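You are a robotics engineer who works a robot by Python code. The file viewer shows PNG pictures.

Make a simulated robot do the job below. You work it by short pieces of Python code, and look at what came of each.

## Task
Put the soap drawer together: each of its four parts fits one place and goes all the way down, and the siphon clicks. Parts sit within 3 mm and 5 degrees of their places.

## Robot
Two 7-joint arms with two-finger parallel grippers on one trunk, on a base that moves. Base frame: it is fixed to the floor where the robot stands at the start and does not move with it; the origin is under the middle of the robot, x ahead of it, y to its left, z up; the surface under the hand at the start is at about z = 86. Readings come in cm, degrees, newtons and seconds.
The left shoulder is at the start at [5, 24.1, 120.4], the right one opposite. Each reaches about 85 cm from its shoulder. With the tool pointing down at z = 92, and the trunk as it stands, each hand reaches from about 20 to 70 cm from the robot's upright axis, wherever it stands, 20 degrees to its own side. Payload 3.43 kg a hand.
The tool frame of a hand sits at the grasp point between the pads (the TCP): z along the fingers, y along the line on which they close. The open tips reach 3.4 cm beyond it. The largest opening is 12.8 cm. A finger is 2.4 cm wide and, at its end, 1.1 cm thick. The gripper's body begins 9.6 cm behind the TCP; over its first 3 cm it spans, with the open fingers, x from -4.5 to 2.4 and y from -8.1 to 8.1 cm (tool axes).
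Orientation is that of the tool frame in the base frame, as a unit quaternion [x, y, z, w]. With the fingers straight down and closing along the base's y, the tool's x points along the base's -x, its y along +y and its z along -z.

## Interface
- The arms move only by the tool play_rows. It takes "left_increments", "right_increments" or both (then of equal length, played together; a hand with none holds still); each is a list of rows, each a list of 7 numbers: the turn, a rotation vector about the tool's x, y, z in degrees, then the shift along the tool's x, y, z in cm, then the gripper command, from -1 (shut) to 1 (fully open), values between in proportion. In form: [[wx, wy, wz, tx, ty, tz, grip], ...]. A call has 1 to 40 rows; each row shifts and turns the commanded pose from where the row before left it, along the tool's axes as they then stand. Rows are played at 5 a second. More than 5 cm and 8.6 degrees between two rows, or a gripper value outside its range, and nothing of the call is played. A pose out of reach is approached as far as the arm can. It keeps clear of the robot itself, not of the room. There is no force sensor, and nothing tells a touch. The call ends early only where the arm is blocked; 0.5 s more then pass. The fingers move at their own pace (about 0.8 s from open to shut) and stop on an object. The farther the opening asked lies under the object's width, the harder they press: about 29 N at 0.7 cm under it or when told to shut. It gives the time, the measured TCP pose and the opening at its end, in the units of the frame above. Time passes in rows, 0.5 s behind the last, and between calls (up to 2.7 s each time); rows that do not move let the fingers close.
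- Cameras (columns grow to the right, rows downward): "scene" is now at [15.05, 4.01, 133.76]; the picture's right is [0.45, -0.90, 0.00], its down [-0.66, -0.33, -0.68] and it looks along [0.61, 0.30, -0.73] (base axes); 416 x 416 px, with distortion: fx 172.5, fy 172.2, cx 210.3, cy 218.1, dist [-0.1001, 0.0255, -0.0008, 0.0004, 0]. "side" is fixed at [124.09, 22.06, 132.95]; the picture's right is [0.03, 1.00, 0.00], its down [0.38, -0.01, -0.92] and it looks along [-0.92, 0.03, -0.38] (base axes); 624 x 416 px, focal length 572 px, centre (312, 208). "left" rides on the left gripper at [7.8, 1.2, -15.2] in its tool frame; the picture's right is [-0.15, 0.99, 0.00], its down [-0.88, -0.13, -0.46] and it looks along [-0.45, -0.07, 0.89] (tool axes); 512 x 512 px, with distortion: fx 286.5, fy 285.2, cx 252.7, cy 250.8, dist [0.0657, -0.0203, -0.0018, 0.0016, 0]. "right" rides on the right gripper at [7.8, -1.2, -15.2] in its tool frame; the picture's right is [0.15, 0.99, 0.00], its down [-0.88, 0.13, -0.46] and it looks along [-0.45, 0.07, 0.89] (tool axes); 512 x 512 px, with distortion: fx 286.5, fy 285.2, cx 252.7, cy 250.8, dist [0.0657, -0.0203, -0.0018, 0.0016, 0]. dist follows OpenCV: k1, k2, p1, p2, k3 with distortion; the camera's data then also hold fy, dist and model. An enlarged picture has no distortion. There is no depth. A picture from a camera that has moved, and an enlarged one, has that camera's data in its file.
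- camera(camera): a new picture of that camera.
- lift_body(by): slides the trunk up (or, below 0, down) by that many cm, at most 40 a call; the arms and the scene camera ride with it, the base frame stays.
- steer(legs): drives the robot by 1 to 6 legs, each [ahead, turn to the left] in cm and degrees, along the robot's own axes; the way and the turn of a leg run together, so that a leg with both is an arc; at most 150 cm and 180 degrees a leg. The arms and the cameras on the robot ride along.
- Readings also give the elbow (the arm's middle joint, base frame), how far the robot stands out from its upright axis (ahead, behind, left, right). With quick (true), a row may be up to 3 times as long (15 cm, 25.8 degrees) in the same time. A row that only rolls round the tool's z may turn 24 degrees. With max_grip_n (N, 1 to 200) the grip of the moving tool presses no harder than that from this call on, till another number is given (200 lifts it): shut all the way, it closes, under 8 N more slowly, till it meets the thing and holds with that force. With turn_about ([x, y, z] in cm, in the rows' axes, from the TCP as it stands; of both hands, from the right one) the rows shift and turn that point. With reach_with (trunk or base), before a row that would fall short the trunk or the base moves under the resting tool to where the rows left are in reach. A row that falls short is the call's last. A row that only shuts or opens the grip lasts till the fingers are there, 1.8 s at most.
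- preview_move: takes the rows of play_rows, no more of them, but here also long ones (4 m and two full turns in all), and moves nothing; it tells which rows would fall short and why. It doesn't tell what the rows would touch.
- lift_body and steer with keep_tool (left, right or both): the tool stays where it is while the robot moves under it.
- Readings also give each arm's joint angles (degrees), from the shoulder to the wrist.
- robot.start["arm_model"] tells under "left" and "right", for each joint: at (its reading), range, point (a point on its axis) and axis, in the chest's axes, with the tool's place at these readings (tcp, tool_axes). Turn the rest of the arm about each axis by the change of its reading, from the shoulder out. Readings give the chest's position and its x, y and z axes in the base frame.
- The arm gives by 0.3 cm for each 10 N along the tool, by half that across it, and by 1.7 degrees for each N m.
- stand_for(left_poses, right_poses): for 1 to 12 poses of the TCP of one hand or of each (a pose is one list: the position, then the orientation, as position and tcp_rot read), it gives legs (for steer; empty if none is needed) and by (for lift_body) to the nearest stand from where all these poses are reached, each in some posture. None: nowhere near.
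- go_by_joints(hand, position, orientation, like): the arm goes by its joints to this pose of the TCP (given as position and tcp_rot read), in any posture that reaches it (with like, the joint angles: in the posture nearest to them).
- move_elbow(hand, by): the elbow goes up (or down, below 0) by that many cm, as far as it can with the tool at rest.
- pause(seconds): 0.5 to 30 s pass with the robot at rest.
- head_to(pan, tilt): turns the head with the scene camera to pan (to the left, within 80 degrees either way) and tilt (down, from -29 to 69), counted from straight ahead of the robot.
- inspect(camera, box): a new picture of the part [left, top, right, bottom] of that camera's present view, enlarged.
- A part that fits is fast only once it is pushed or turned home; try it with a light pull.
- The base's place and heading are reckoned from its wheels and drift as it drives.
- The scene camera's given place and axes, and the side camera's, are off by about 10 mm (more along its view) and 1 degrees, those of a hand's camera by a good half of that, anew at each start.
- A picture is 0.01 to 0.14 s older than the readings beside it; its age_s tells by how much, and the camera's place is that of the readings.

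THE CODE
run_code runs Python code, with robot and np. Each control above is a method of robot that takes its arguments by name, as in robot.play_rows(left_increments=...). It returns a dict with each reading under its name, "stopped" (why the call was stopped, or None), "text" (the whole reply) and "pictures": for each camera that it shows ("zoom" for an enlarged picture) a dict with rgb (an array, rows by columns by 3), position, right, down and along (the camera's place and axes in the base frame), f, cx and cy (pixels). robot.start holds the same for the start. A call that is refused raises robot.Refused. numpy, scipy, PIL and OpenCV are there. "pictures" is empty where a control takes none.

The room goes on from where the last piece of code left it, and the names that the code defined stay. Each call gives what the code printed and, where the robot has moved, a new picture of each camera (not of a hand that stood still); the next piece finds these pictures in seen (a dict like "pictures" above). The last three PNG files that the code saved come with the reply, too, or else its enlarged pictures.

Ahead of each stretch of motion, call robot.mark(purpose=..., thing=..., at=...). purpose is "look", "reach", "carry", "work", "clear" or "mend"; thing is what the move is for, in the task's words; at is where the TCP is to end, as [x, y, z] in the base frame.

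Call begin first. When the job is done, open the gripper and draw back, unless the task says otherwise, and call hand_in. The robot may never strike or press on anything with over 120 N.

Request:
begin()

```text
The code runs in /workdir/runs/start0.
clock: 0.0
left_position: [34.48, 36.02, 108.72]
left_tcp_rot: [-0.001, 1.0, 0.0, 0.0]
left_gripper_width: 12.8
left_joint angles: [-12.6, 111.3, 25.4, 120.2, 113.7, -89.3, 37.2]
left_elbow: [9.69, 52.49, 131.76]
right_position: [37.19, 0.56, 114.99]
right_tcp_rot: [-0.001, 1.0, 0.0, 0.0]
right_gripper_width: 12.79
right_joint angles: [105.3, 10.4, -73.4, 94.0, -72.8, 107.6, -91.5]
right_elbow: [34.89, -28.05, 129.07]
trunk travel left (down, up): [-37.5, 2.6]
robot x, y, heading: [0.18, 0.38, 0.1]
stands out: [42.1, 28.0, 59.9, 33.7]
chest position: [0.08, -0.01, 120.43]
chest axes: [[1.0, 0.0, 0.0], [0.0, 1.0, 0.0], [0.0, 0.0, 1.0]]
head pan, tilt: [26.5, 47.1]
at 0 s; pictures: scene, right, left, side
```

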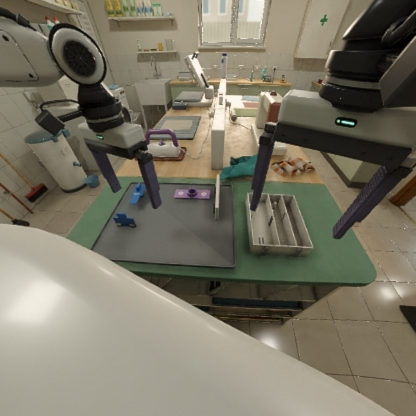

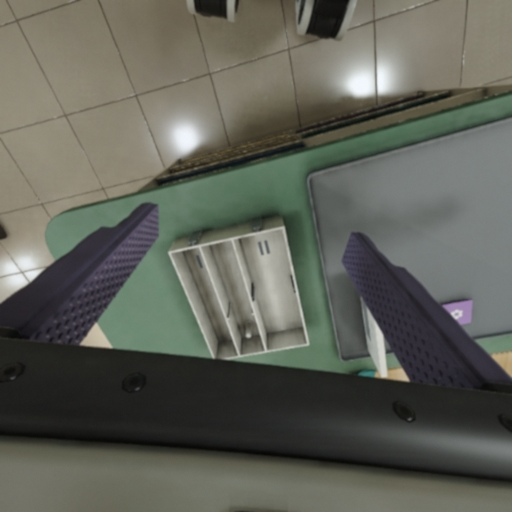

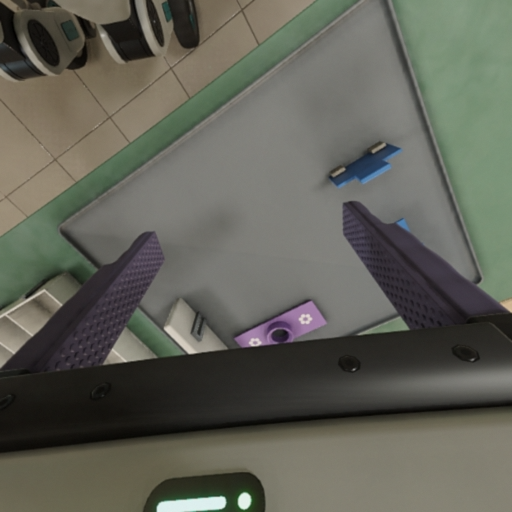

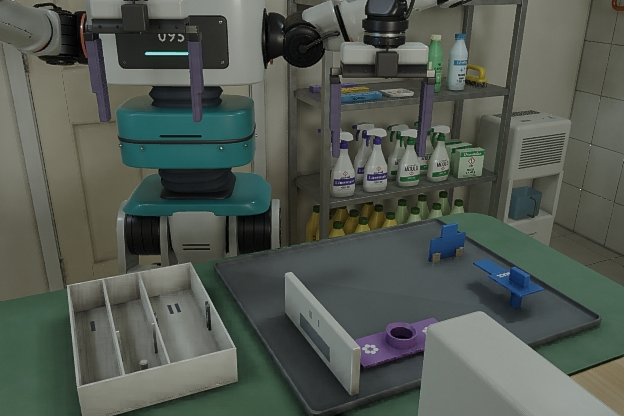

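```python
import cv2, json
from PIL import Image
print(robot.start.keys())
for k,v in robot.start['pictures'].items():
    print(k,{a:(b if a!='rgb' else b.shape) for a,b in v.items()})
print(robot.start['arm_model'])
Z={}
def zoom(name,cam,box):
    r=robot.inspect(camera=cam,box=box)
    p=r['pictures']['zoom']; Z[name]=p
    Image.fromarray(p['rgb']).save(name+'.png')
    print(name,{a:(b if a!='rgb' else b.shape) for a,b in p.items()})
    return p
zoom('s_drawer','side',[55,245,255,416])
zoom('s_parts1','side',[270,255,450,405])
zoom('s_parts2','side',[415,205,555,325])
```

```text
dict_keys(['stopped', 'text', 'clock', 'left_position', 'left_tcp_rot', 'left_gripper_width', 'left_joint angles', 'left_elbow', 'right_position', 'right_tcp_rot', 'right_gripper_width', 'right_joint angles', 'right_elbow', 'trunk travel left (down, up)', 'robot x, y, heading', 'stands out', 'chest position', 'chest axes', 'head pan, tilt', 'pictures', 'arm_model'])
scene {'position': array([ 15.05,   4.01, 133.76]), 'right': array([ 0.4458, -0.8951,  0.    ]), 'down': array([-0.6555, -0.3265, -0.681 ]), 'along': array([ 0.6096,  0.3036, -0.7323]), 'f': 172.5, 'cx': 210.3, 'cy': 218.1, 'fy': 172.2, 'dist': array([-0.1001,  0.0255, -0.0008,  0.0004,  0.    ]), 'model': 'radial', 'age_s': 0.026, 'rgb': (416, 416, 3)}
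right {'position': array([ 29.47,  -0.65, 130.3 ]), 'right': array([-1.460e-01,  9.893e-01, -3.000e-04]), 'down': array([0.8803, 0.13  , 0.4563]), 'along': array([ 0.4514,  0.0664, -0.8899]), 'f': 286.5, 'cx': 252.7, 'cy': 250.8, 'fy': 285.2, 'dist': array([ 0.0657, -0.0203, -0.0018,  0.0016,  0.    ]), 'model': 'radial', 'age_s': 0.034, 'rgb': (512, 512, 3)}
left {'position': array([ 26.83,  37.15, 123.88]), 'right': array([1.437e-01, 9.897e-01, 4.000e-04]), 'down': array([ 0.8801, -0.1279,  0.4572]), 'along': array([ 0.4525, -0.0654, -0.8894]), 'f': 286.5, 'cx': 252.7, 'cy': 250.8, 'fy': 285.2, 'dist': array([ 0.0657, -0.0203, -0.0018,  0.0016,  0.    ]), 'model': 'radial', 'age_s': 0.025, 'rgb': (512, 512, 3)}
side {'position': array([124.09,  22.06, 132.95]), 'right': array([0.0273, 0.9996, 0.    ]), 'down': array([ 0.3847, -0.0105, -0.923 ]), 'along': array([-0.9226,  0.0252, -0.3849]), 'f': 571.5, 'cx': 312.0, 'cy': 208.0, 'age_s': 0.038, 'rgb': (416, 624, 3)}
{'left': {'at': [-12.56, 111.25, 25.38, 120.21, 113.75, -89.35, 37.2], 'range': [[-66.0, 170.0], [-23.0, 147.0], [-147.0, 147.0], [2.0, 144.0], [-164.0, 164.0], [-115.0, 115.0], [-172.0, 172.0]], 'point': [[5.0, 17.67, 0.0], [5.0, 24.11, 0.0], [5.73, 32.78, 3.29], [9.38, 52.7, 11.35], [18.15, 48.36, 12.05], [34.42, 36.05, 11.83], [34.42, 36.05, 6.33]], 'axis': [[0.0, -1.0, 0.0], [0.9761, 0.0, -0.2175], [-0.0788, -0.932, -0.3538], [0.2352, 0.3275, -0.9151], [-0.7975, 0.6032, 0.0109], [-0.6033, -0.7975, -0.0003], [-0.0005, 0.0, 1.0]], 'slides': [False, False, False, False, False, False, False], 'tcp': [34.43, 36.05, -11.77], 'tool_axes': [[-1.0, -0.0016, -0.0005], [-0.0016, 1.0, 0.0], [0.0005, 0.0, -1.0]]}, 'right': {'at': [105.31, 10.44, -73.36, 94.0, -72.82, 107.61, -91.49], 'range': [[-66.0, 170.0], [-23.0,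 147.0], [-147.0, 147.0], [2.0, 144.0], [-164.0, 164.0], [-115.0, 115.0], [-172.0, 172.0]], 'point': [[5.0, -17.68, 0.0], [5.0, -24.12, 0.0], [13.82, -25.8, 2.41], [34.59, -27.85, 8.69], [36.74, -18.93, 12.16], [37.26, 0.5, 18.35], [37.26, 0.5, 12.85]], 'axis': [[0.0, -1.0, 0.0], [0.264, 0.0, -0.9645], [0.9486, -0.1812, 0.2596], [-0.303, -0.2816, 0.9105], [0.0255, 0.9526, 0.3031], [-0.9996, 0.0267, 0.0], [0.0, 0.0006, -1.0]], 'slides': [False, False, False, False, False, False, False], 'tcp': [37.26, 0.51, -5.25], 'tool_axes': [[-1.0, 0.0007, 0.0], [0.0007, 1.0, 0.0006], [0.0, 0.0006, -1.0]]}}
s_drawer {'position': array([124.09,  22.06, 132.95]), 'right': array([0.0273, 0.9996, 0.    ]), 'down': array([ 0.3847, -0.0105, -0.923 ]), 'along': array([-0.9226,  0.0252, -0.3849]), 'f': 1390.3, 'cx': 693.9, 'cy': -90.0, 'age_s': 0.038, 'rgb': (416, 624, 3)}
s_parts1 {'position': array([124.09,  22.06, 132.95]), 'right': array([0.0273, 0.9996, 0.    ]), 'down': array([ 0.3847, -0.0105, -0.923 ]), 'along': array([-0.9226,  0.0252, -0.3849]), 'f': 1584.9, 'cx': 178.9, 'cy': -130.3, 'age_s': 0.038, 'rgb': (416, 624, 3)}
s_parts2 {'position': array([124.09,  22.06, 132.95]), 'right': array([0.0273, 0.9996, 0.    ]), 'down': array([ 0.3847, -0.0105, -0.923 ]), 'along': array([-0.9226,  0.0252, -0.3849]), 'f': 1981.1, 'cx': -287.7, 'cy': 10.4, 'age_s': 0.038, 'rgb': (416, 624, 3)}
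at 0 s; pictures: s_drawer.png, s_parts1.png, s_parts2.png
```

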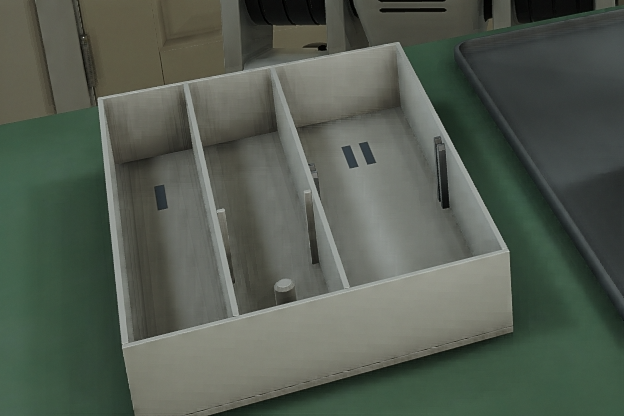

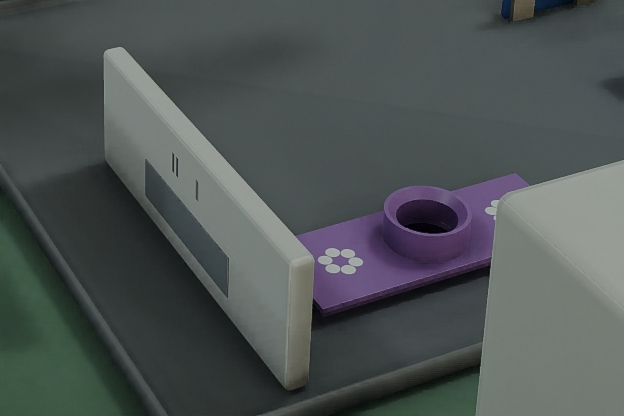

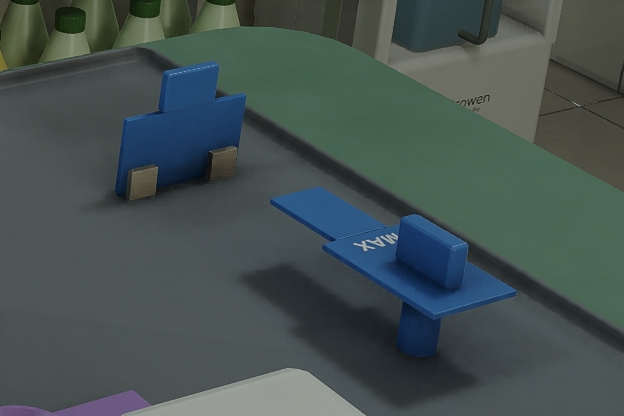

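```python
zoom('r_drawer','right',[160,205,320,365])
zoom('h_drawer','scene',[235,180,325,270])
zoom('h_parts','scene',[105,165,235,245])
```

```text
r_drawer {'position': array([ 29.47,  -0.65, 130.3 ]), 'right': array([-1.460e-01,  9.893e-01, -3.000e-04]), 'down': array([0.8803, 0.13  , 0.4563]), 'along': array([ 0.4514,  0.0664, -0.8899]), 'f': 918.1, 'cx': 296.4, 'cy': 147.0, 'age_s': 0.034, 'rgb': (512, 512, 3)}
h_drawer {'position': array([ 15.05,   4.01, 133.76]), 'right': array([ 0.4458, -0.8951,  0.    ]), 'down': array([-0.6555, -0.3265, -0.681 ]), 'along': array([ 0.6096,  0.3036, -0.7323]), 'f': 748.2, 'cx': -107.5, 'cy': 175.7, 'age_s': 0.026, 'rgb': (416, 416, 3)}
h_parts {'position': array([ 15.05,   4.01, 133.76]), 'right': array([ 0.4458, -0.8951,  0.    ]), 'down': array([-0.6555, -0.3265, -0.681 ]), 'along': array([ 0.6096,  0.3036, -0.7323]), 'f': 530.9, 'cx': 339.2, 'cy': 250.3, 'age_s': 0.026, 'rgb': (416, 416, 3)}
at 0 s; pictures: r_drawer.png, h_drawer.png, h_parts.png
```

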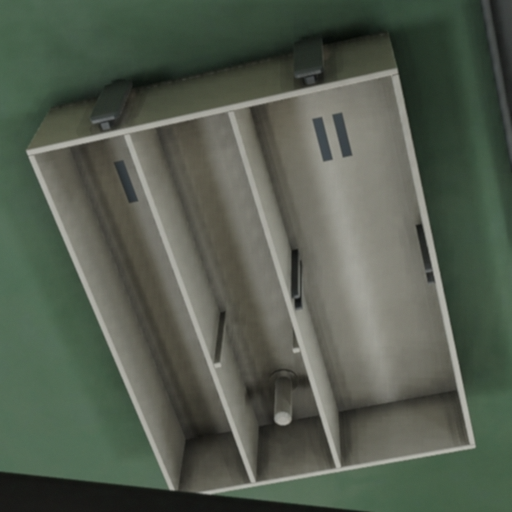

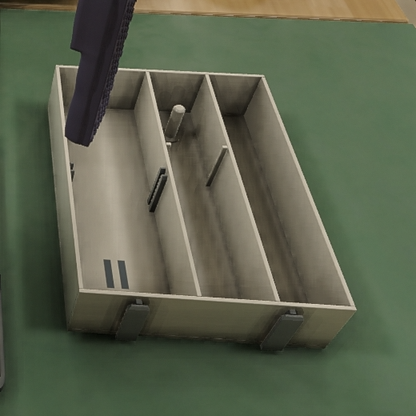

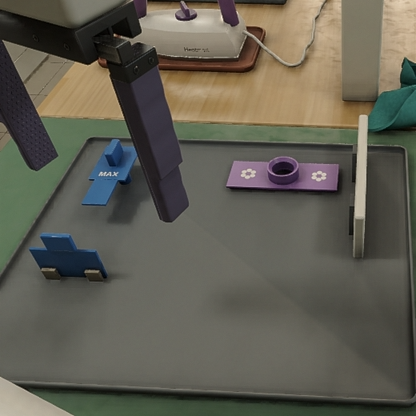

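```python
zoom('l_div','left',[320,120,420,220])
zoom('l_cover','left',[230,270,340,380])
zoom('l_panel','left',[145,275,245,375])
```

```text
l_div {'position': array([ 26.83,  37.15, 123.88]), 'right': array([1.437e-01, 9.897e-01, 4.000e-04]), 'down': array([ 0.8801, -0.1279,  0.4572]), 'along': array([ 0.4525, -0.0654, -0.8894]), 'f': 1483.5, 'cx': -338.4, 'cy': 667.9, 'age_s': 0.025, 'rgb': (512, 512, 3)}
l_cover {'position': array([ 26.83,  37.15, 123.88]), 'right': array([1.437e-01, 9.897e-01, 4.000e-04]), 'down': array([ 0.8801, -0.1279,  0.4572]), 'along': array([ 0.4525, -0.0654, -0.8894]), 'f': 1341.1, 'cx': 106.1, 'cy': -89.9, 'age_s': 0.025, 'rgb': (512, 512, 3)}
l_panel {'position': array([ 26.83,  37.15, 123.88]), 'right': array([1.437e-01, 9.897e-01, 4.000e-04]), 'down': array([ 0.8801, -0.1279,  0.4572]), 'along': array([ 0.4525, -0.0654, -0.8894]), 'f': 1475.1, 'cx': 551.1, 'cy': -124.7, 'age_s': 0.025, 'rgb': (512, 512, 3)}
at 0 s; pictures: l_div.png, l_cover.png, l_panel.png
```

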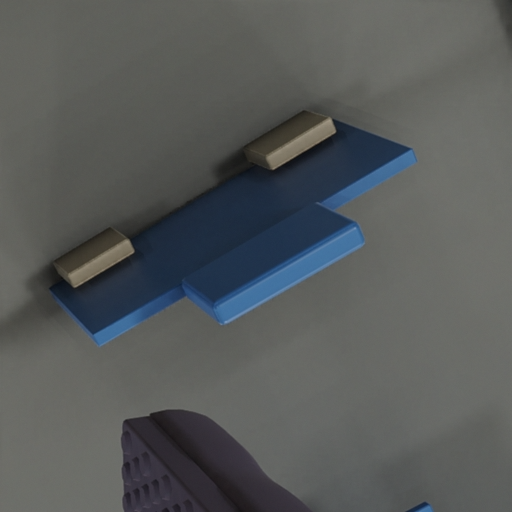

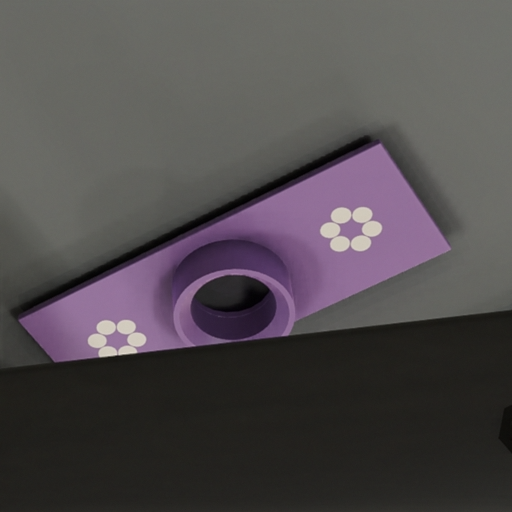

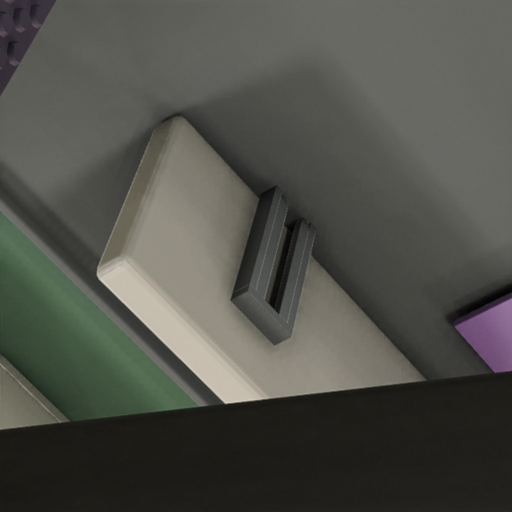

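```python
zoom('r_d1','right',[165,212,235,282])
zoom('r_d2','right',[230,205,300,275])
zoom('r_d3','right',[215,270,305,360])
```

```text
r_d1 {'position': array([ 29.47,  -0.65, 130.3 ]), 'right': array([-1.460e-01,  9.893e-01, -3.000e-04]), 'down': array([0.8803, 0.13  , 0.4563]), 'along': array([ 0.4514,  0.0664, -0.8899]), 'f': 2087.4, 'cx': 638.6, 'cy': 283.7, 'age_s': 0.034, 'rgb': (512, 512, 3)}
r_d2 {'position': array([ 29.47,  -0.65, 130.3 ]), 'right': array([-1.460e-01,  9.893e-01, -3.000e-04]), 'down': array([0.8803, 0.13  , 0.4563]), 'along': array([ 0.4514,  0.0664, -0.8899]), 'f': 2089.8, 'cx': 166.5, 'cy': 334.8, 'age_s': 0.034, 'rgb': (512, 512, 3)}
r_d3 {'position': array([ 29.47,  -0.65, 130.3 ]), 'right': array([-1.460e-01,  9.893e-01, -3.000e-04]), 'down': array([0.8803, 0.13  , 0.4563]), 'along': array([ 0.4514,  0.0664, -0.8899]), 'f': 1633.0, 'cx': 214.5, 'cy': -109.5, 'age_s': 0.034, 'rgb': (512, 512, 3)}
at 0 s; pictures: r_d1.png, r_d2.png, r_d3.png
```

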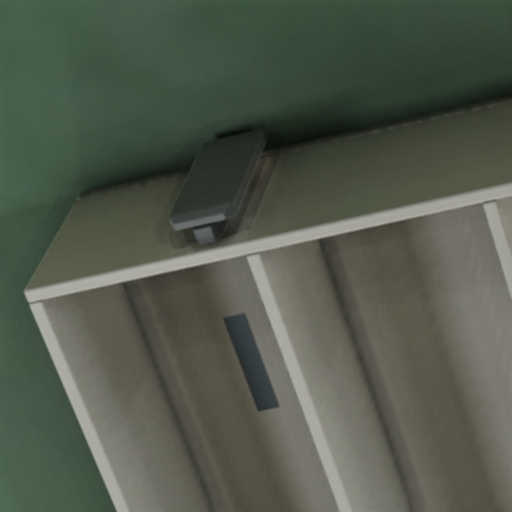

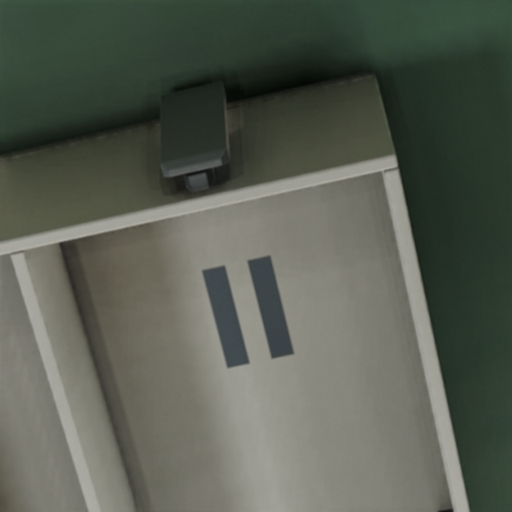

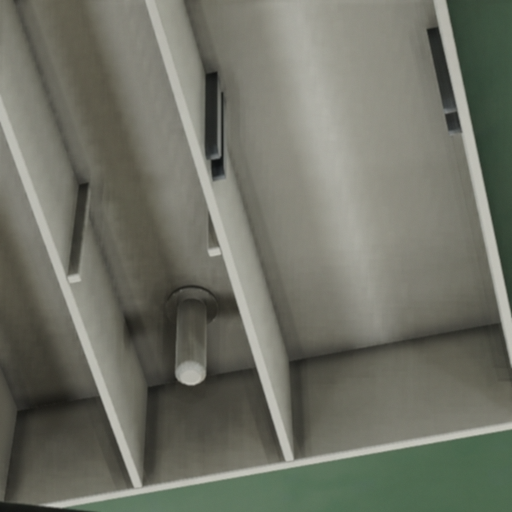

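```python
zoom('h_siphon','scene',[120,175,160,215])
zoom('h_cover','scene',[168,170,228,230])
zoom('h_d2','scene',[250,190,300,240])
```

```text
h_siphon {'position': array([ 15.05,   4.01, 133.76]), 'right': array([ 0.4458, -0.8951,  0.    ]), 'down': array([-0.6555, -0.3265, -0.681 ]), 'along': array([ 0.6096,  0.3036, -0.7323]), 'f': 1680.4, 'cx': 909.8, 'cy': 440.4, 'age_s': 0.026, 'rgb': (416, 416, 3)}
h_cover {'position': array([ 15.05,   4.01, 133.76]), 'right': array([ 0.4458, -0.8951,  0.    ]), 'down': array([-0.6555, -0.3265, -0.681 ]), 'along': array([ 0.6096,  0.3036, -0.7323]), 'f': 1179.4, 'cx': 293.4, 'cy': 333.8, 'age_s': 0.026, 'rgb': (416, 416, 3)}
h_d2 {'position': array([ 15.05,   4.01, 133.76]), 'right': array([ 0.4458, -0.8951,  0.    ]), 'down': array([-0.6555, -0.3265, -0.681 ]), 'along': array([ 0.6096,  0.3036, -0.7323]), 'f': 1370.0, 'cx': -317.1, 'cy': 233.0, 'age_s': 0.026, 'rgb': (416, 416, 3)}
at 0 s; pictures: h_siphon.png, h_cover.png, h_d2.png
```

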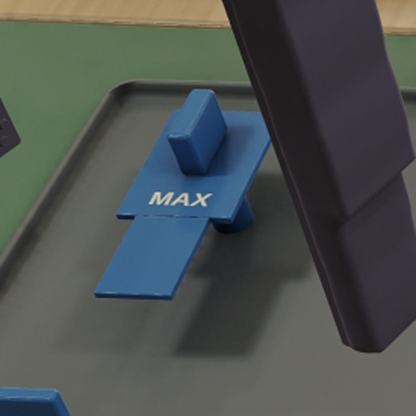

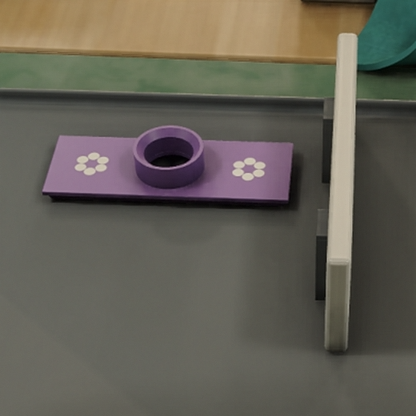

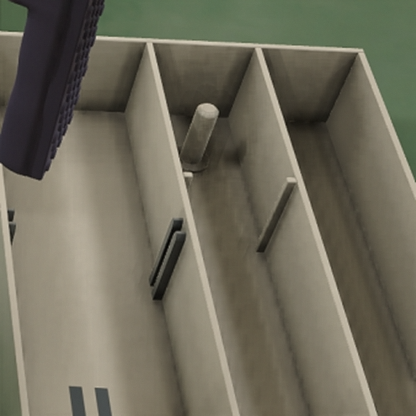

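```python
from scipy.spatial.transform import Rotation as Rot
from scipy.optimize import least_squares
np.set_printoptions(precision=3,suppress=True,linewidth=150)
def camR(p):
    M=np.array([p['right'],p['down'],p['along']]).T
    U,S,Vt=np.linalg.svd(M); return U@Vt
def ray(p,uv):
    u,v=uv
    if 'dist' in p:
        K=np.array([[p['f'],0,p['cx']],[0,p['fy'],p['cy']],[0,0,1]])
        x,y=cv2.undistortPoints(np.array([[[u,v]]],float),K,np.array(p['dist']))[0,0]
    else:
        x,y=(u-p['cx'])/p['f'],(v-p['cy'])/p['f']
    d=camR(p)@np.array([x,y,1.]); return np.array(p['position'],float),d/np.linalg.norm(d)
def proj(p,X):
    X=np.atleast_2d(X); c=(X-p['position'])@camR(p)
    if 'dist' in p:
        K=np.array([[p['f'],0,p['cx']],[0,p['fy'],p['cy']],[0,0,1]])
        return cv2.projectPoints(c,np.zeros(3),np.zeros(3),K,np.array(p['dist']))[0][:,0]
    return np.c_[c[:,0]/c[:,2]*p['f']+p['cx'],c[:,1]/c[:,2]*p['f']+p['cy']]
def tri(*obs):
    A=np.zeros((3,3));b=np.zeros(3);rs=[]
    for p,uv in obs:
        if isinstance(p,str): p=Z[p]
        o,d=ray(p,uv);M=np.eye(3)-np.outer(d,d);A+=M;b+=M@o;rs.append((o,M))
    X=np.linalg.solve(A,b)
    return X,np.array([np.linalg.norm(M@(X-o)) for o,M in rs])
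def onz(p,uv,z):
    if isinstance(p,str): p=Z[p]
    o,d=ray(p,uv); return o+d*(z-o[2])/d[2]
C={'FR':[('r_drawer',(28,152)),('h_drawer',(356,309)),('s_drawer',(98,98))],
'FL':[('r_drawer',(398,70)),('h_drawer',(78,291)),('s_drawer',(399,42))],
'BL':[('r_drawer',(475,447)),('h_drawer',(55,65)),('s_drawer',(510,251))],
'BR':[('r_drawer',(174,491)),('h_drawer',(265,75)),('s_drawer',(123,346))],
'post':[('r_drawer',(283,418)),('h_drawer',(179,108)),('s_drawer',(284,284))],
'sipA':[('h_siphon',(95,293)),('s_parts2',(321,187))],
'sipB':[('h_siphon',(172,296)),('s_parts2',(271,200))],
'sipC':[('h_siphon',(232,219)),('s_parts2',(323,246))],
'covA':[('h_cover',(42,192)),('s_parts1',(516,173)),('l_cover',(380,143))],
'divA':[('h_parts',(30,249)),('s_parts2',(246,94)),('l_div',(415,155))],
'divB':[('h_parts',(96,251)),('s_parts2',(124,118)),('l_div',(98,340))],
'panA':[('h_cover',(339,260)),('s_parts1',(113,49)),('l_panel',(113,268))],
'panB':[('h_cover',(347,35)),('s_parts1',(303,258))],
}
for k,o in C.items(): print(k,*tri(*o))
for k in ['FR','FL','BL','BR']:
    print(k,[onz(n,uv,91.3) for n,uv in C[k]])
```

```text
FR [ 52.103 -10.817  91.541] [0.819 0.778 0.181]
FL [45.38   5.789 91.553] [0.909 0.739 0.383]
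BL [67.529 14.75  91.619] [0.853 0.787 0.224]
BR [73.952 -1.92  91.572] [0.963 1.038 0.165]
post [68.209  3.758 90.355] [0.846 0.82  0.156]
sipA [43.818 52.547 90.639] [0.393 0.393]
sipB [45.022 49.872 90.619] [0.369 0.369]
sipC [49.453 50.852 90.725] [0.375 0.375]
covA [56.038 41.628 87.679] [0.803 0.53  0.958]
divA [34.574 51.746 91.163] [0.875 0.577 0.945]
divB [37.53  45.014 91.234] [0.859 0.592 0.946]
panA [53.251 20.894 93.411] [0.638 0.286 0.769]
panB [71.49  28.501 94.061] [0.019 0.019]
FR [array([ 51.398, -10.413,  91.3  ]), array([ 53.3  , -11.365,  91.3  ]), array([ 51.99 , -11.009,  91.3  ])]
FL [array([44.657,  6.281, 91.3  ]), array([46.447,  5.6  , 91.3  ]), array([45.472,  5.503, 91.3  ])]
BL [array([66.883, 15.213, 91.3  ]), array([69.064, 14.598, 91.3  ]), array([67.407, 14.592, 91.3  ])]
BR [array([72.911, -1.561, 91.3  ]), array([76.01 , -2.493, 91.3  ]), array([73.863, -1.941, 91.3  ])]
at 0 s; pictures: none, as the robot has not moved
```

```python
import time, pickle
SZ={'left':(512,512),'right':(512,512),'scene':(416,416),'side':(624,416)}
def hires(name,cam,box,mag=5.0):
    W,H=SZ[cam]; tw,th=W/mag,H/mag
    l,t,r,b=box
    nx=max(1,int(np.ceil((r-l-tw)/(tw*0.8)))+1); ny=max(1,int(np.ceil((b-t-th)/(th*0.8)))+1)
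    xs=np.linspace(l,max(l,r-tw),nx); ys=np.linspace(t,max(t,b-th),ny)
    tiles=[]
    for y in ys:
        for x in xs:
            bx=[int(x),int(y),min(W,int(x+tw)),min(H,int(y+th))]
            tiles.append(robot.inspect(camera=cam,box=bx)['pictures']['zoom'])
    f=float(np.median([p['f'] for p in tiles]))
    x0=min((0-p['cx'])/p['f'] for p in tiles);x1=max((p['rgb'].shape[1]-p['cx'])/p['f'] for p in tiles)
    y0=min((0-p['cy'])/p['f'] for p in tiles);y1=max((p['rgb'].shape[0]-p['cy'])/p['f'] for p in tiles)
    w,h=int((x1-x0)*f),int((y1-y0)*f); cx,cy=-x0*f,-y0*f
    acc=np.zeros((h,w,3));wt=np.zeros((h,w))
    for p in tiles:
        s=f/p['f']; M=np.array([[s,0,cx-s*p['cx']],[0,s,cy-s*p['cy']]])
        hh,ww=p['rgb'].shape[:2]
        wy=np.minimum(np.arange(hh),np.arange(hh)[::-1])+0.01;wx=np.minimum(np.arange(ww),np.arange(ww)[::-1])+0.01
        wi=cv2.warpAffine((np.outer(wy,wx)**2).astype(np.float32),M,(w,h))
        im=cv2.warpAffine(p['rgb'].astype(np.float32),M,(w,h),flags=cv2.INTER_CUBIC,borderMode=cv2.BORDER_REPLICATE)
        acc+=im*wi[...,None];wt+=wi
    rgb=np.clip(acc/np.maximum(wt,1e-9)[...,None],0,255).astype(np.uint8)
    q={k:tiles[0][k] for k in ['position','right','down','along']}
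    q.update(rgb=rgb,f=f,cx=cx,cy=cy,cam=cam); Z[name]=q
    print(name,len(tiles),rgb.shape,round(f))
    return q
def show(name,box=None,scale=None,out=None,gamma=1.0,grid=50,pts=None,lines=None):
    p=Z[name];im=p['rgb'];h,w=im.shape[:2]
    if box is None: box=[0,0,w,h]
    l,t,r,b=[int(v) for v in box];l=max(l,0);t=max(t,0);r=min(r,w);b=min(b,h)
    if scale is None: scale=min(1000/(r-l),1000/(b-t))
    c=cv2.resize(im[t:b,l:r],None,fx=scale,fy=scale,interpolation=cv2.INTER_CUBIC if scale>1 else cv2.INTER_AREA)
    c=(255*(c/255.)**gamma).astype(np.uint8).copy()
    T=lambda u,v:((u-l+.5)*scale-.5,(v-t+.5)*scale-.5)
    if grid:
        for u in range(-(-l//grid)*grid,r,grid):
            x=int(round(T(u,0)[0]));cv2.line(c,(x,0),(x,8),(255,255,0),1);cv2.putText(c,str(u),(x-12,20),0,0.35,(255,255,0),1)
        for v in range(-(-t//grid)*grid,b,grid):
            y=int(round(T(0,v)[1]));cv2.line(c,(0,y),(8,y),(255,255,0),1);cv2.putText(c,str(v),(10,y+4),0,0.35,(255,255,0),1)
    if pts is not None:
        for u,v in pts:
            x,y=T(u,v);cv2.circle(c,(int(x*16),int(y*16)),32,(255,0,0),1,cv2.LINE_AA,4)
    if lines is not None:
        for a,b_ in lines:
            x,y=T(*a);x2,y2=T(*b_);cv2.line(c,(int(x*16),int(y*16)),(int(x2*16),int(y2*16)),(255,0,0),1,cv2.LINE_AA,4)
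    Image.fromarray(c).save((out or name)+'.png')
t0=time.time()
hires('R0','right',[130,190,480,385])
hires('S0','side',[50,205,560,416])
hires('H0','scene',[100,165,325,275])
hires('L0','left',[0,125,430,375])
print(time.time()-t0)
show('R0');show('S0');show('L0')
```

```text
R0 15 (976, 1721, 3) 1436
S0 15 (1045, 2533, 3) 2830
H0 8 (563, 1130, 3) 822
L0 15 (1246, 2112, 3) 1434
59.169843673706055
at 0 s; pictures: R0.png, S0.png, L0.png
```

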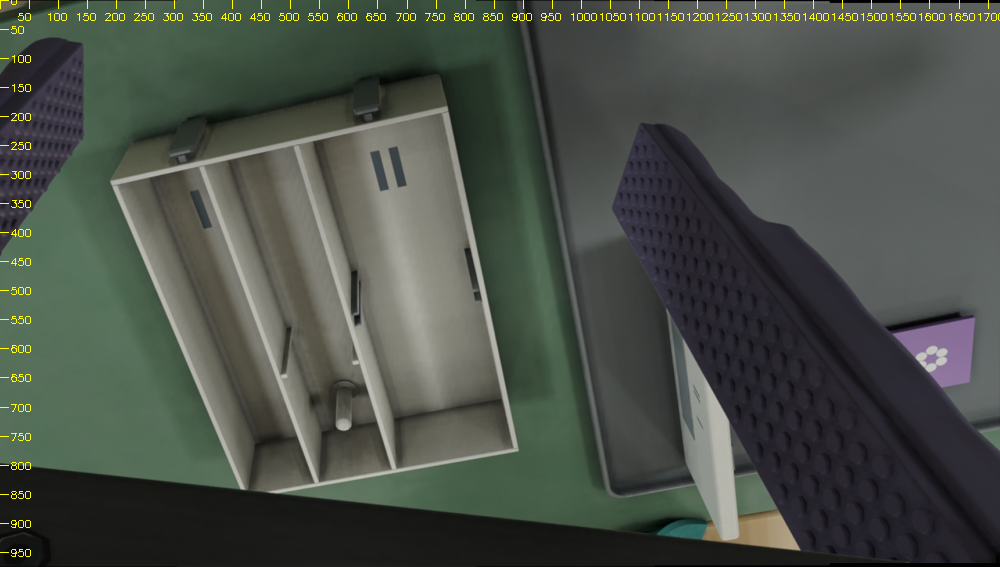

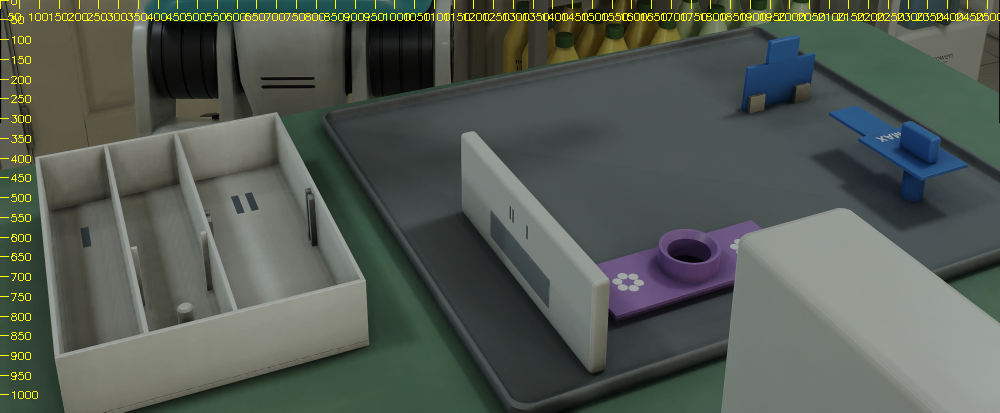

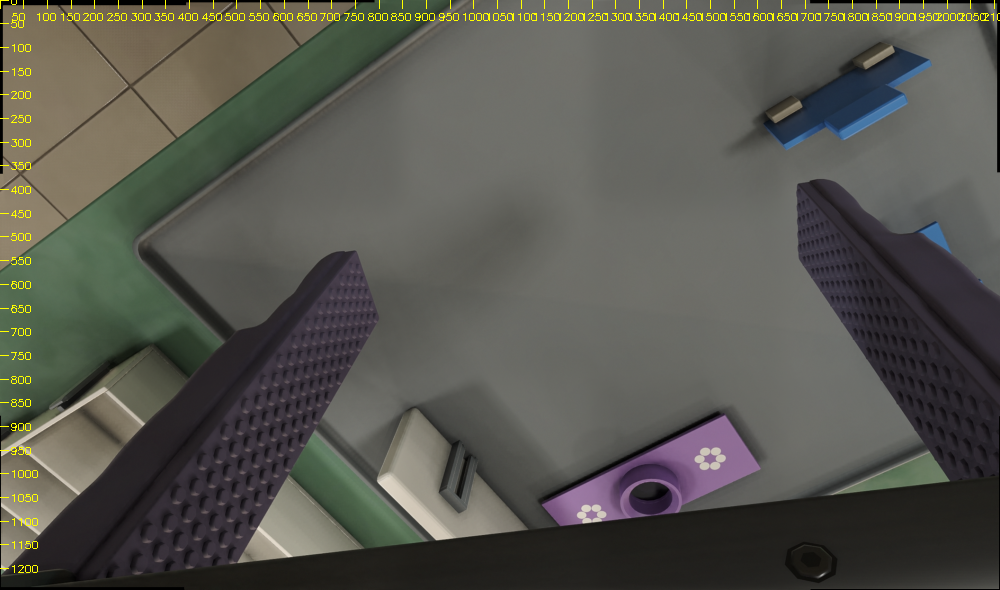

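```python
show('R0',[160,100,920,880],out='a',gamma=0.8)
show('S0',[60,260,960,1045],out='b',gamma=0.7)
show('H0',[700,100,1130,500],out='c',gamma=0.8)
```

```text
at 0 s; pictures: a.png, b.png, c.png
```

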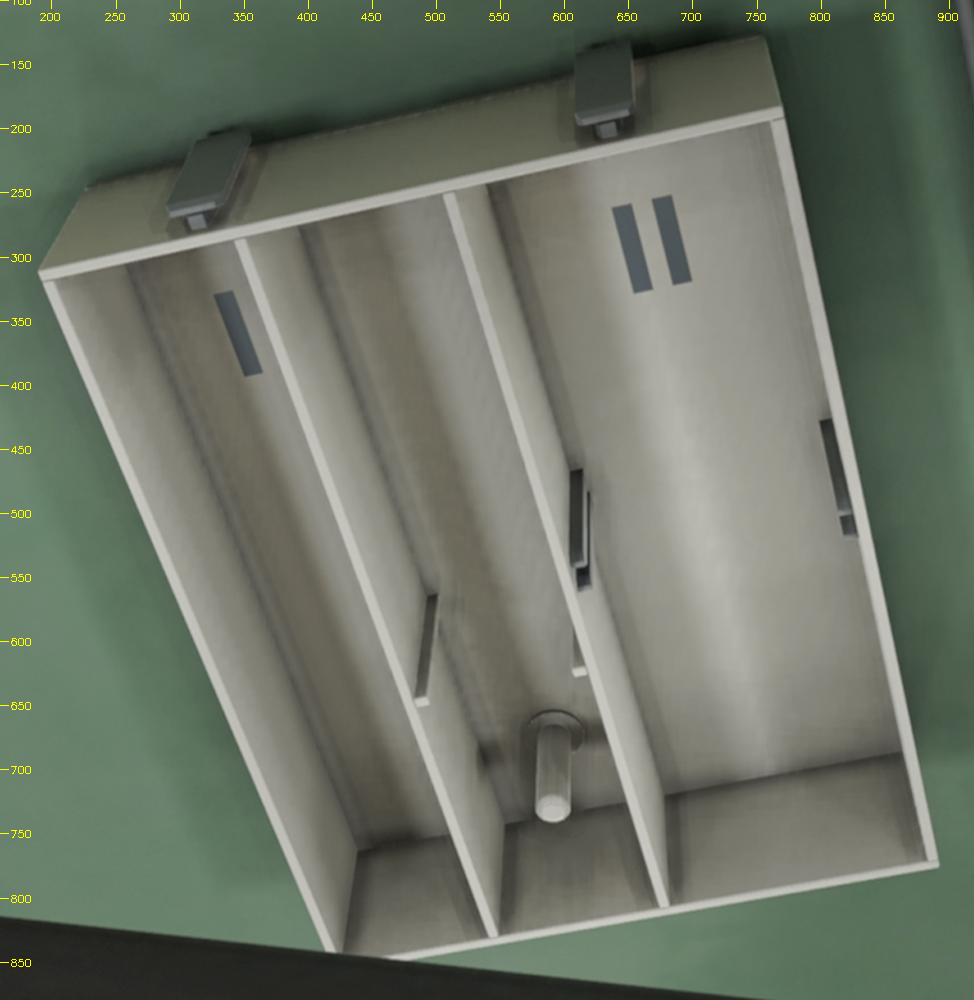

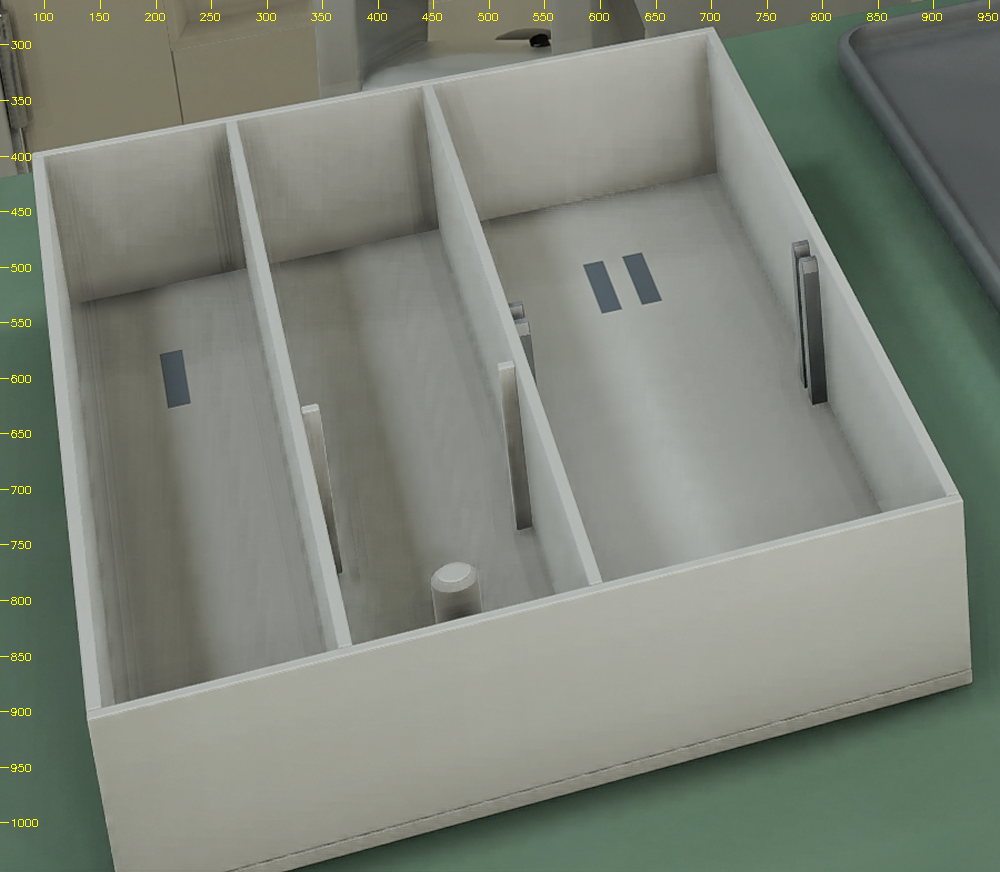

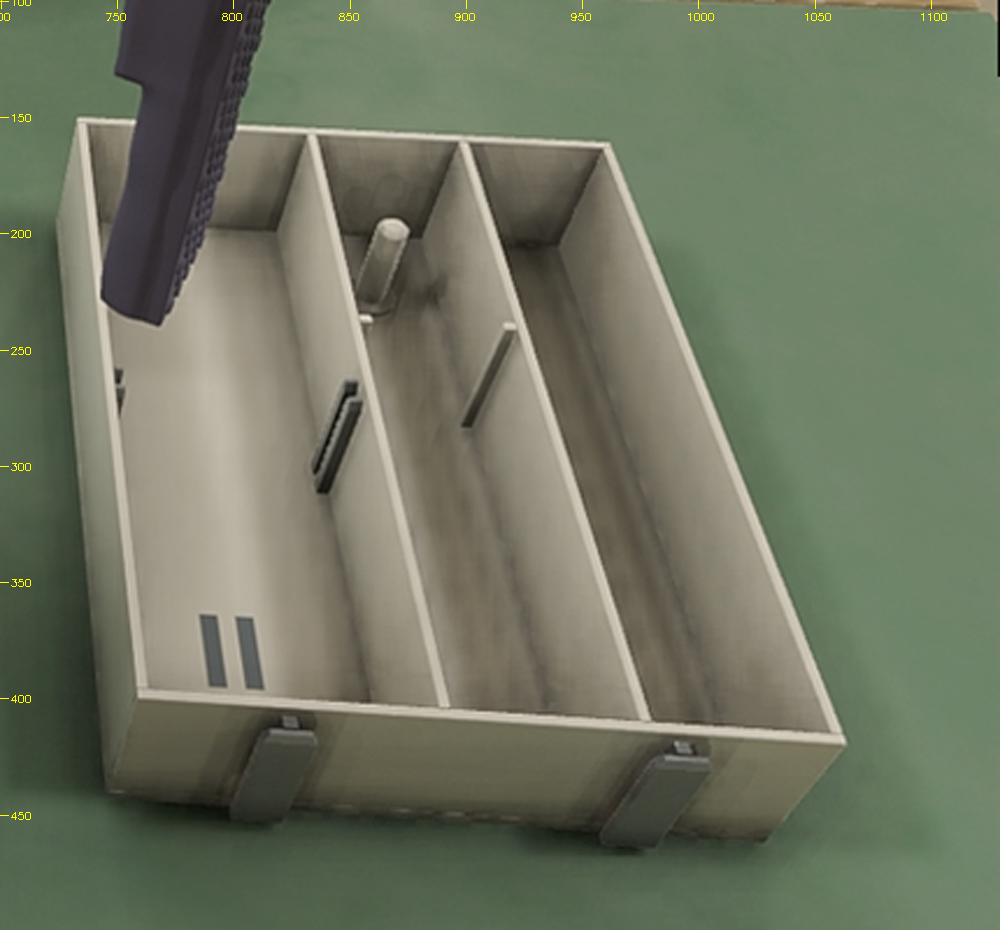

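```python
show('S0',[1820,60,2480,540],out='a',gamma=0.7)
show('S0',[1140,300,1960,980],out='b',gamma=0.7)
show('H0',[40,20,680,400],out='c',gamma=0.8)
```

```text
at 0 s; pictures: a.png, b.png, c.png
```

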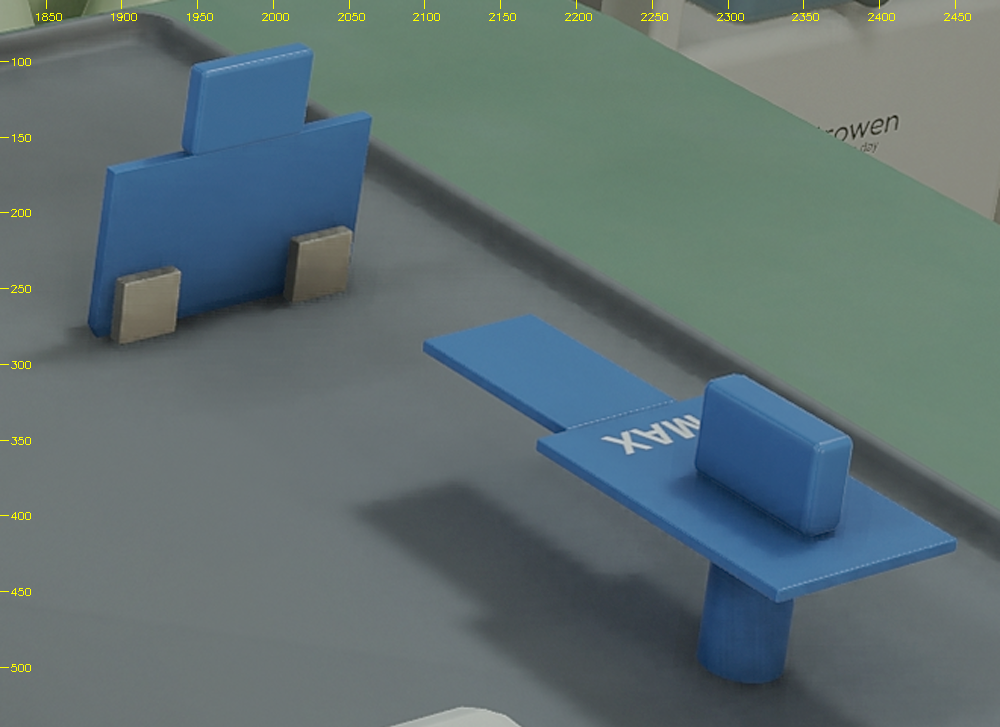

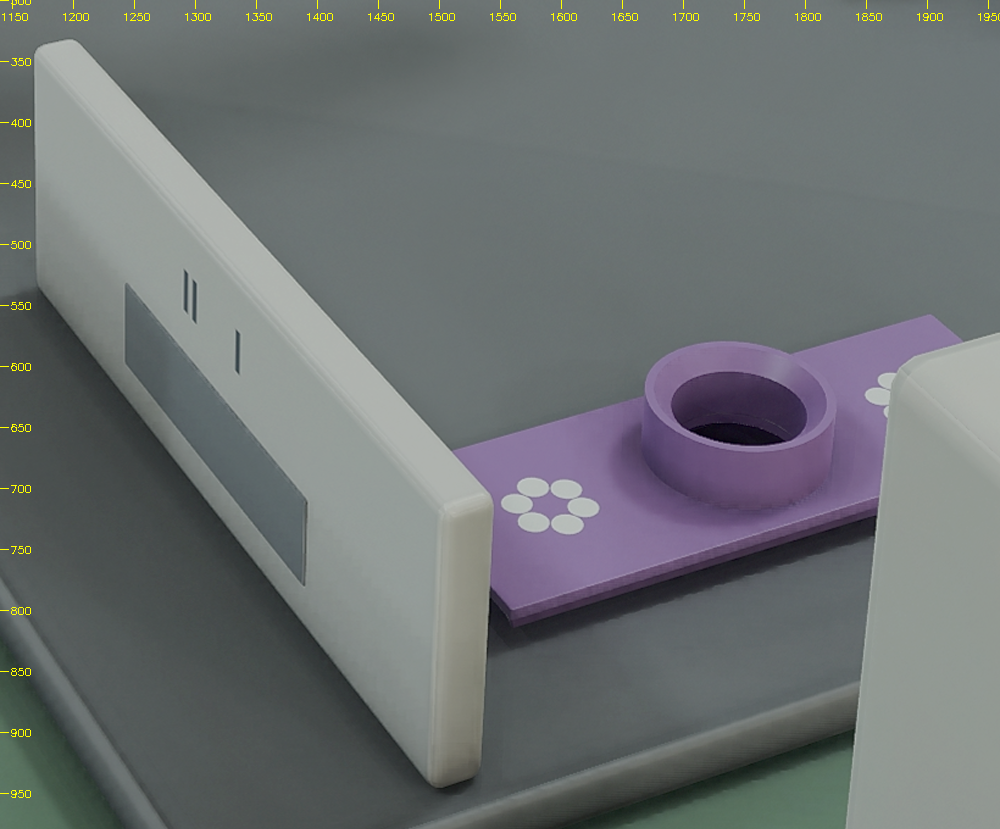

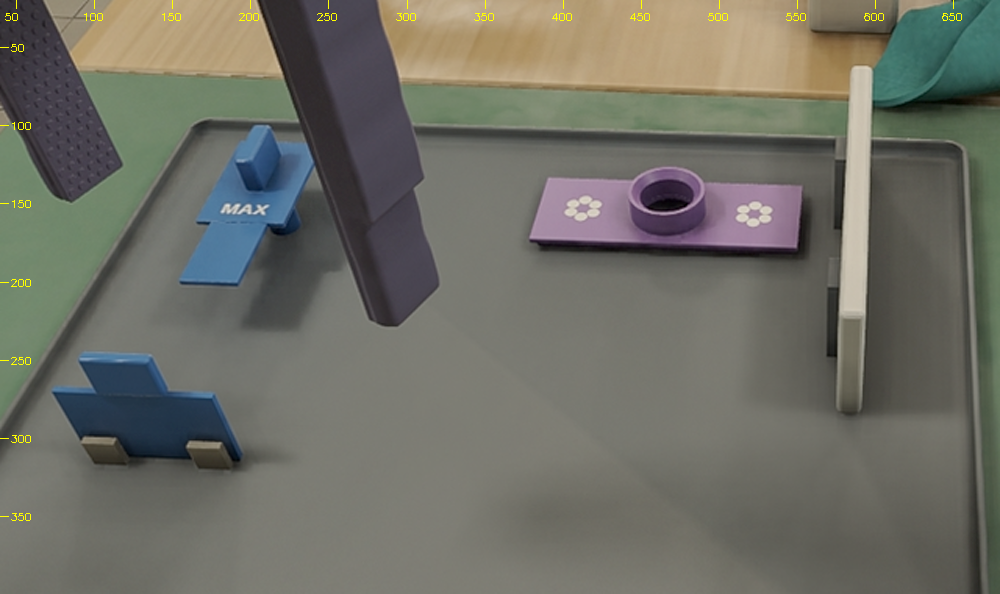

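```python
show('L0',[1580,60,2112,620],out='a',gamma=0.7)
show('L0',[660,500,1640,1160],out='b',gamma=0.7)
show('R0',[1020,180,1721,976],out='c',gamma=0.7)
```

```text
at 0 s; pictures: a.png, b.png, c.png
```

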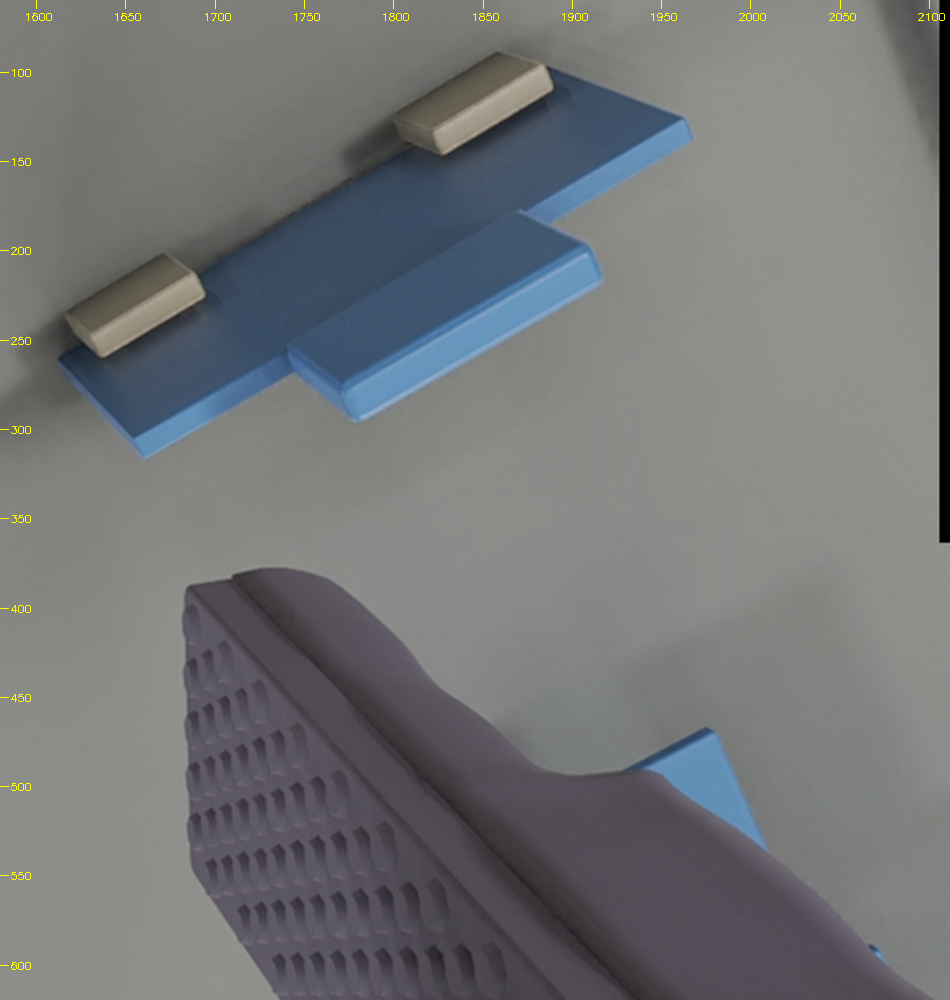

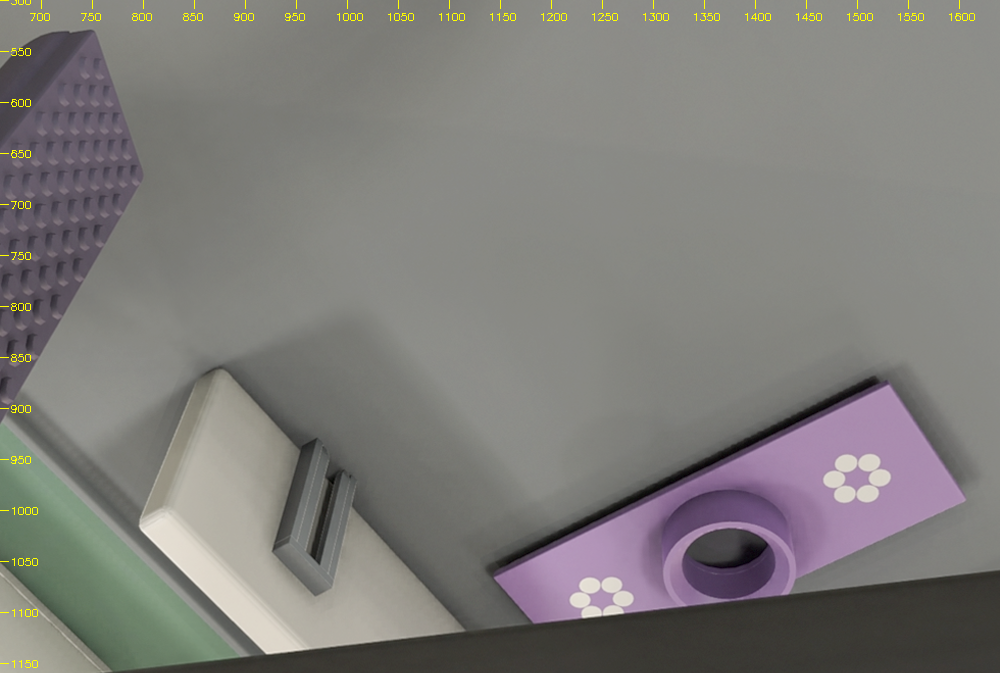

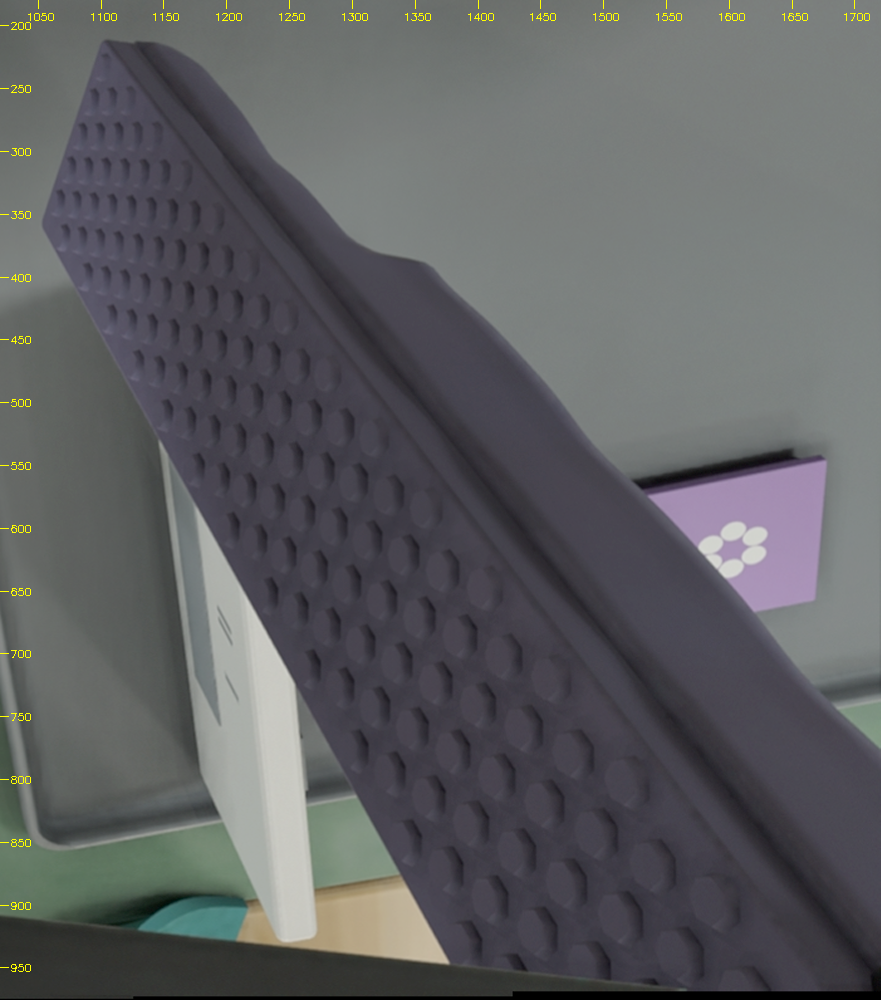

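```python
hires('S0g1','side',[80,20,215,130])
hires('S0g2','side',[320,60,445,165])
show('S0g1',out='a',gamma=0.6);show('S0g2',out='b',gamma=0.6)
show('R0',[0,0,400,400],out='c',gamma=0.7)
```

```text
S0g1 4 (547, 678, 3) 2842
S0g2 4 (522, 628, 3) 2842
at 0 s; pictures: a.png, b.png, c.png
```

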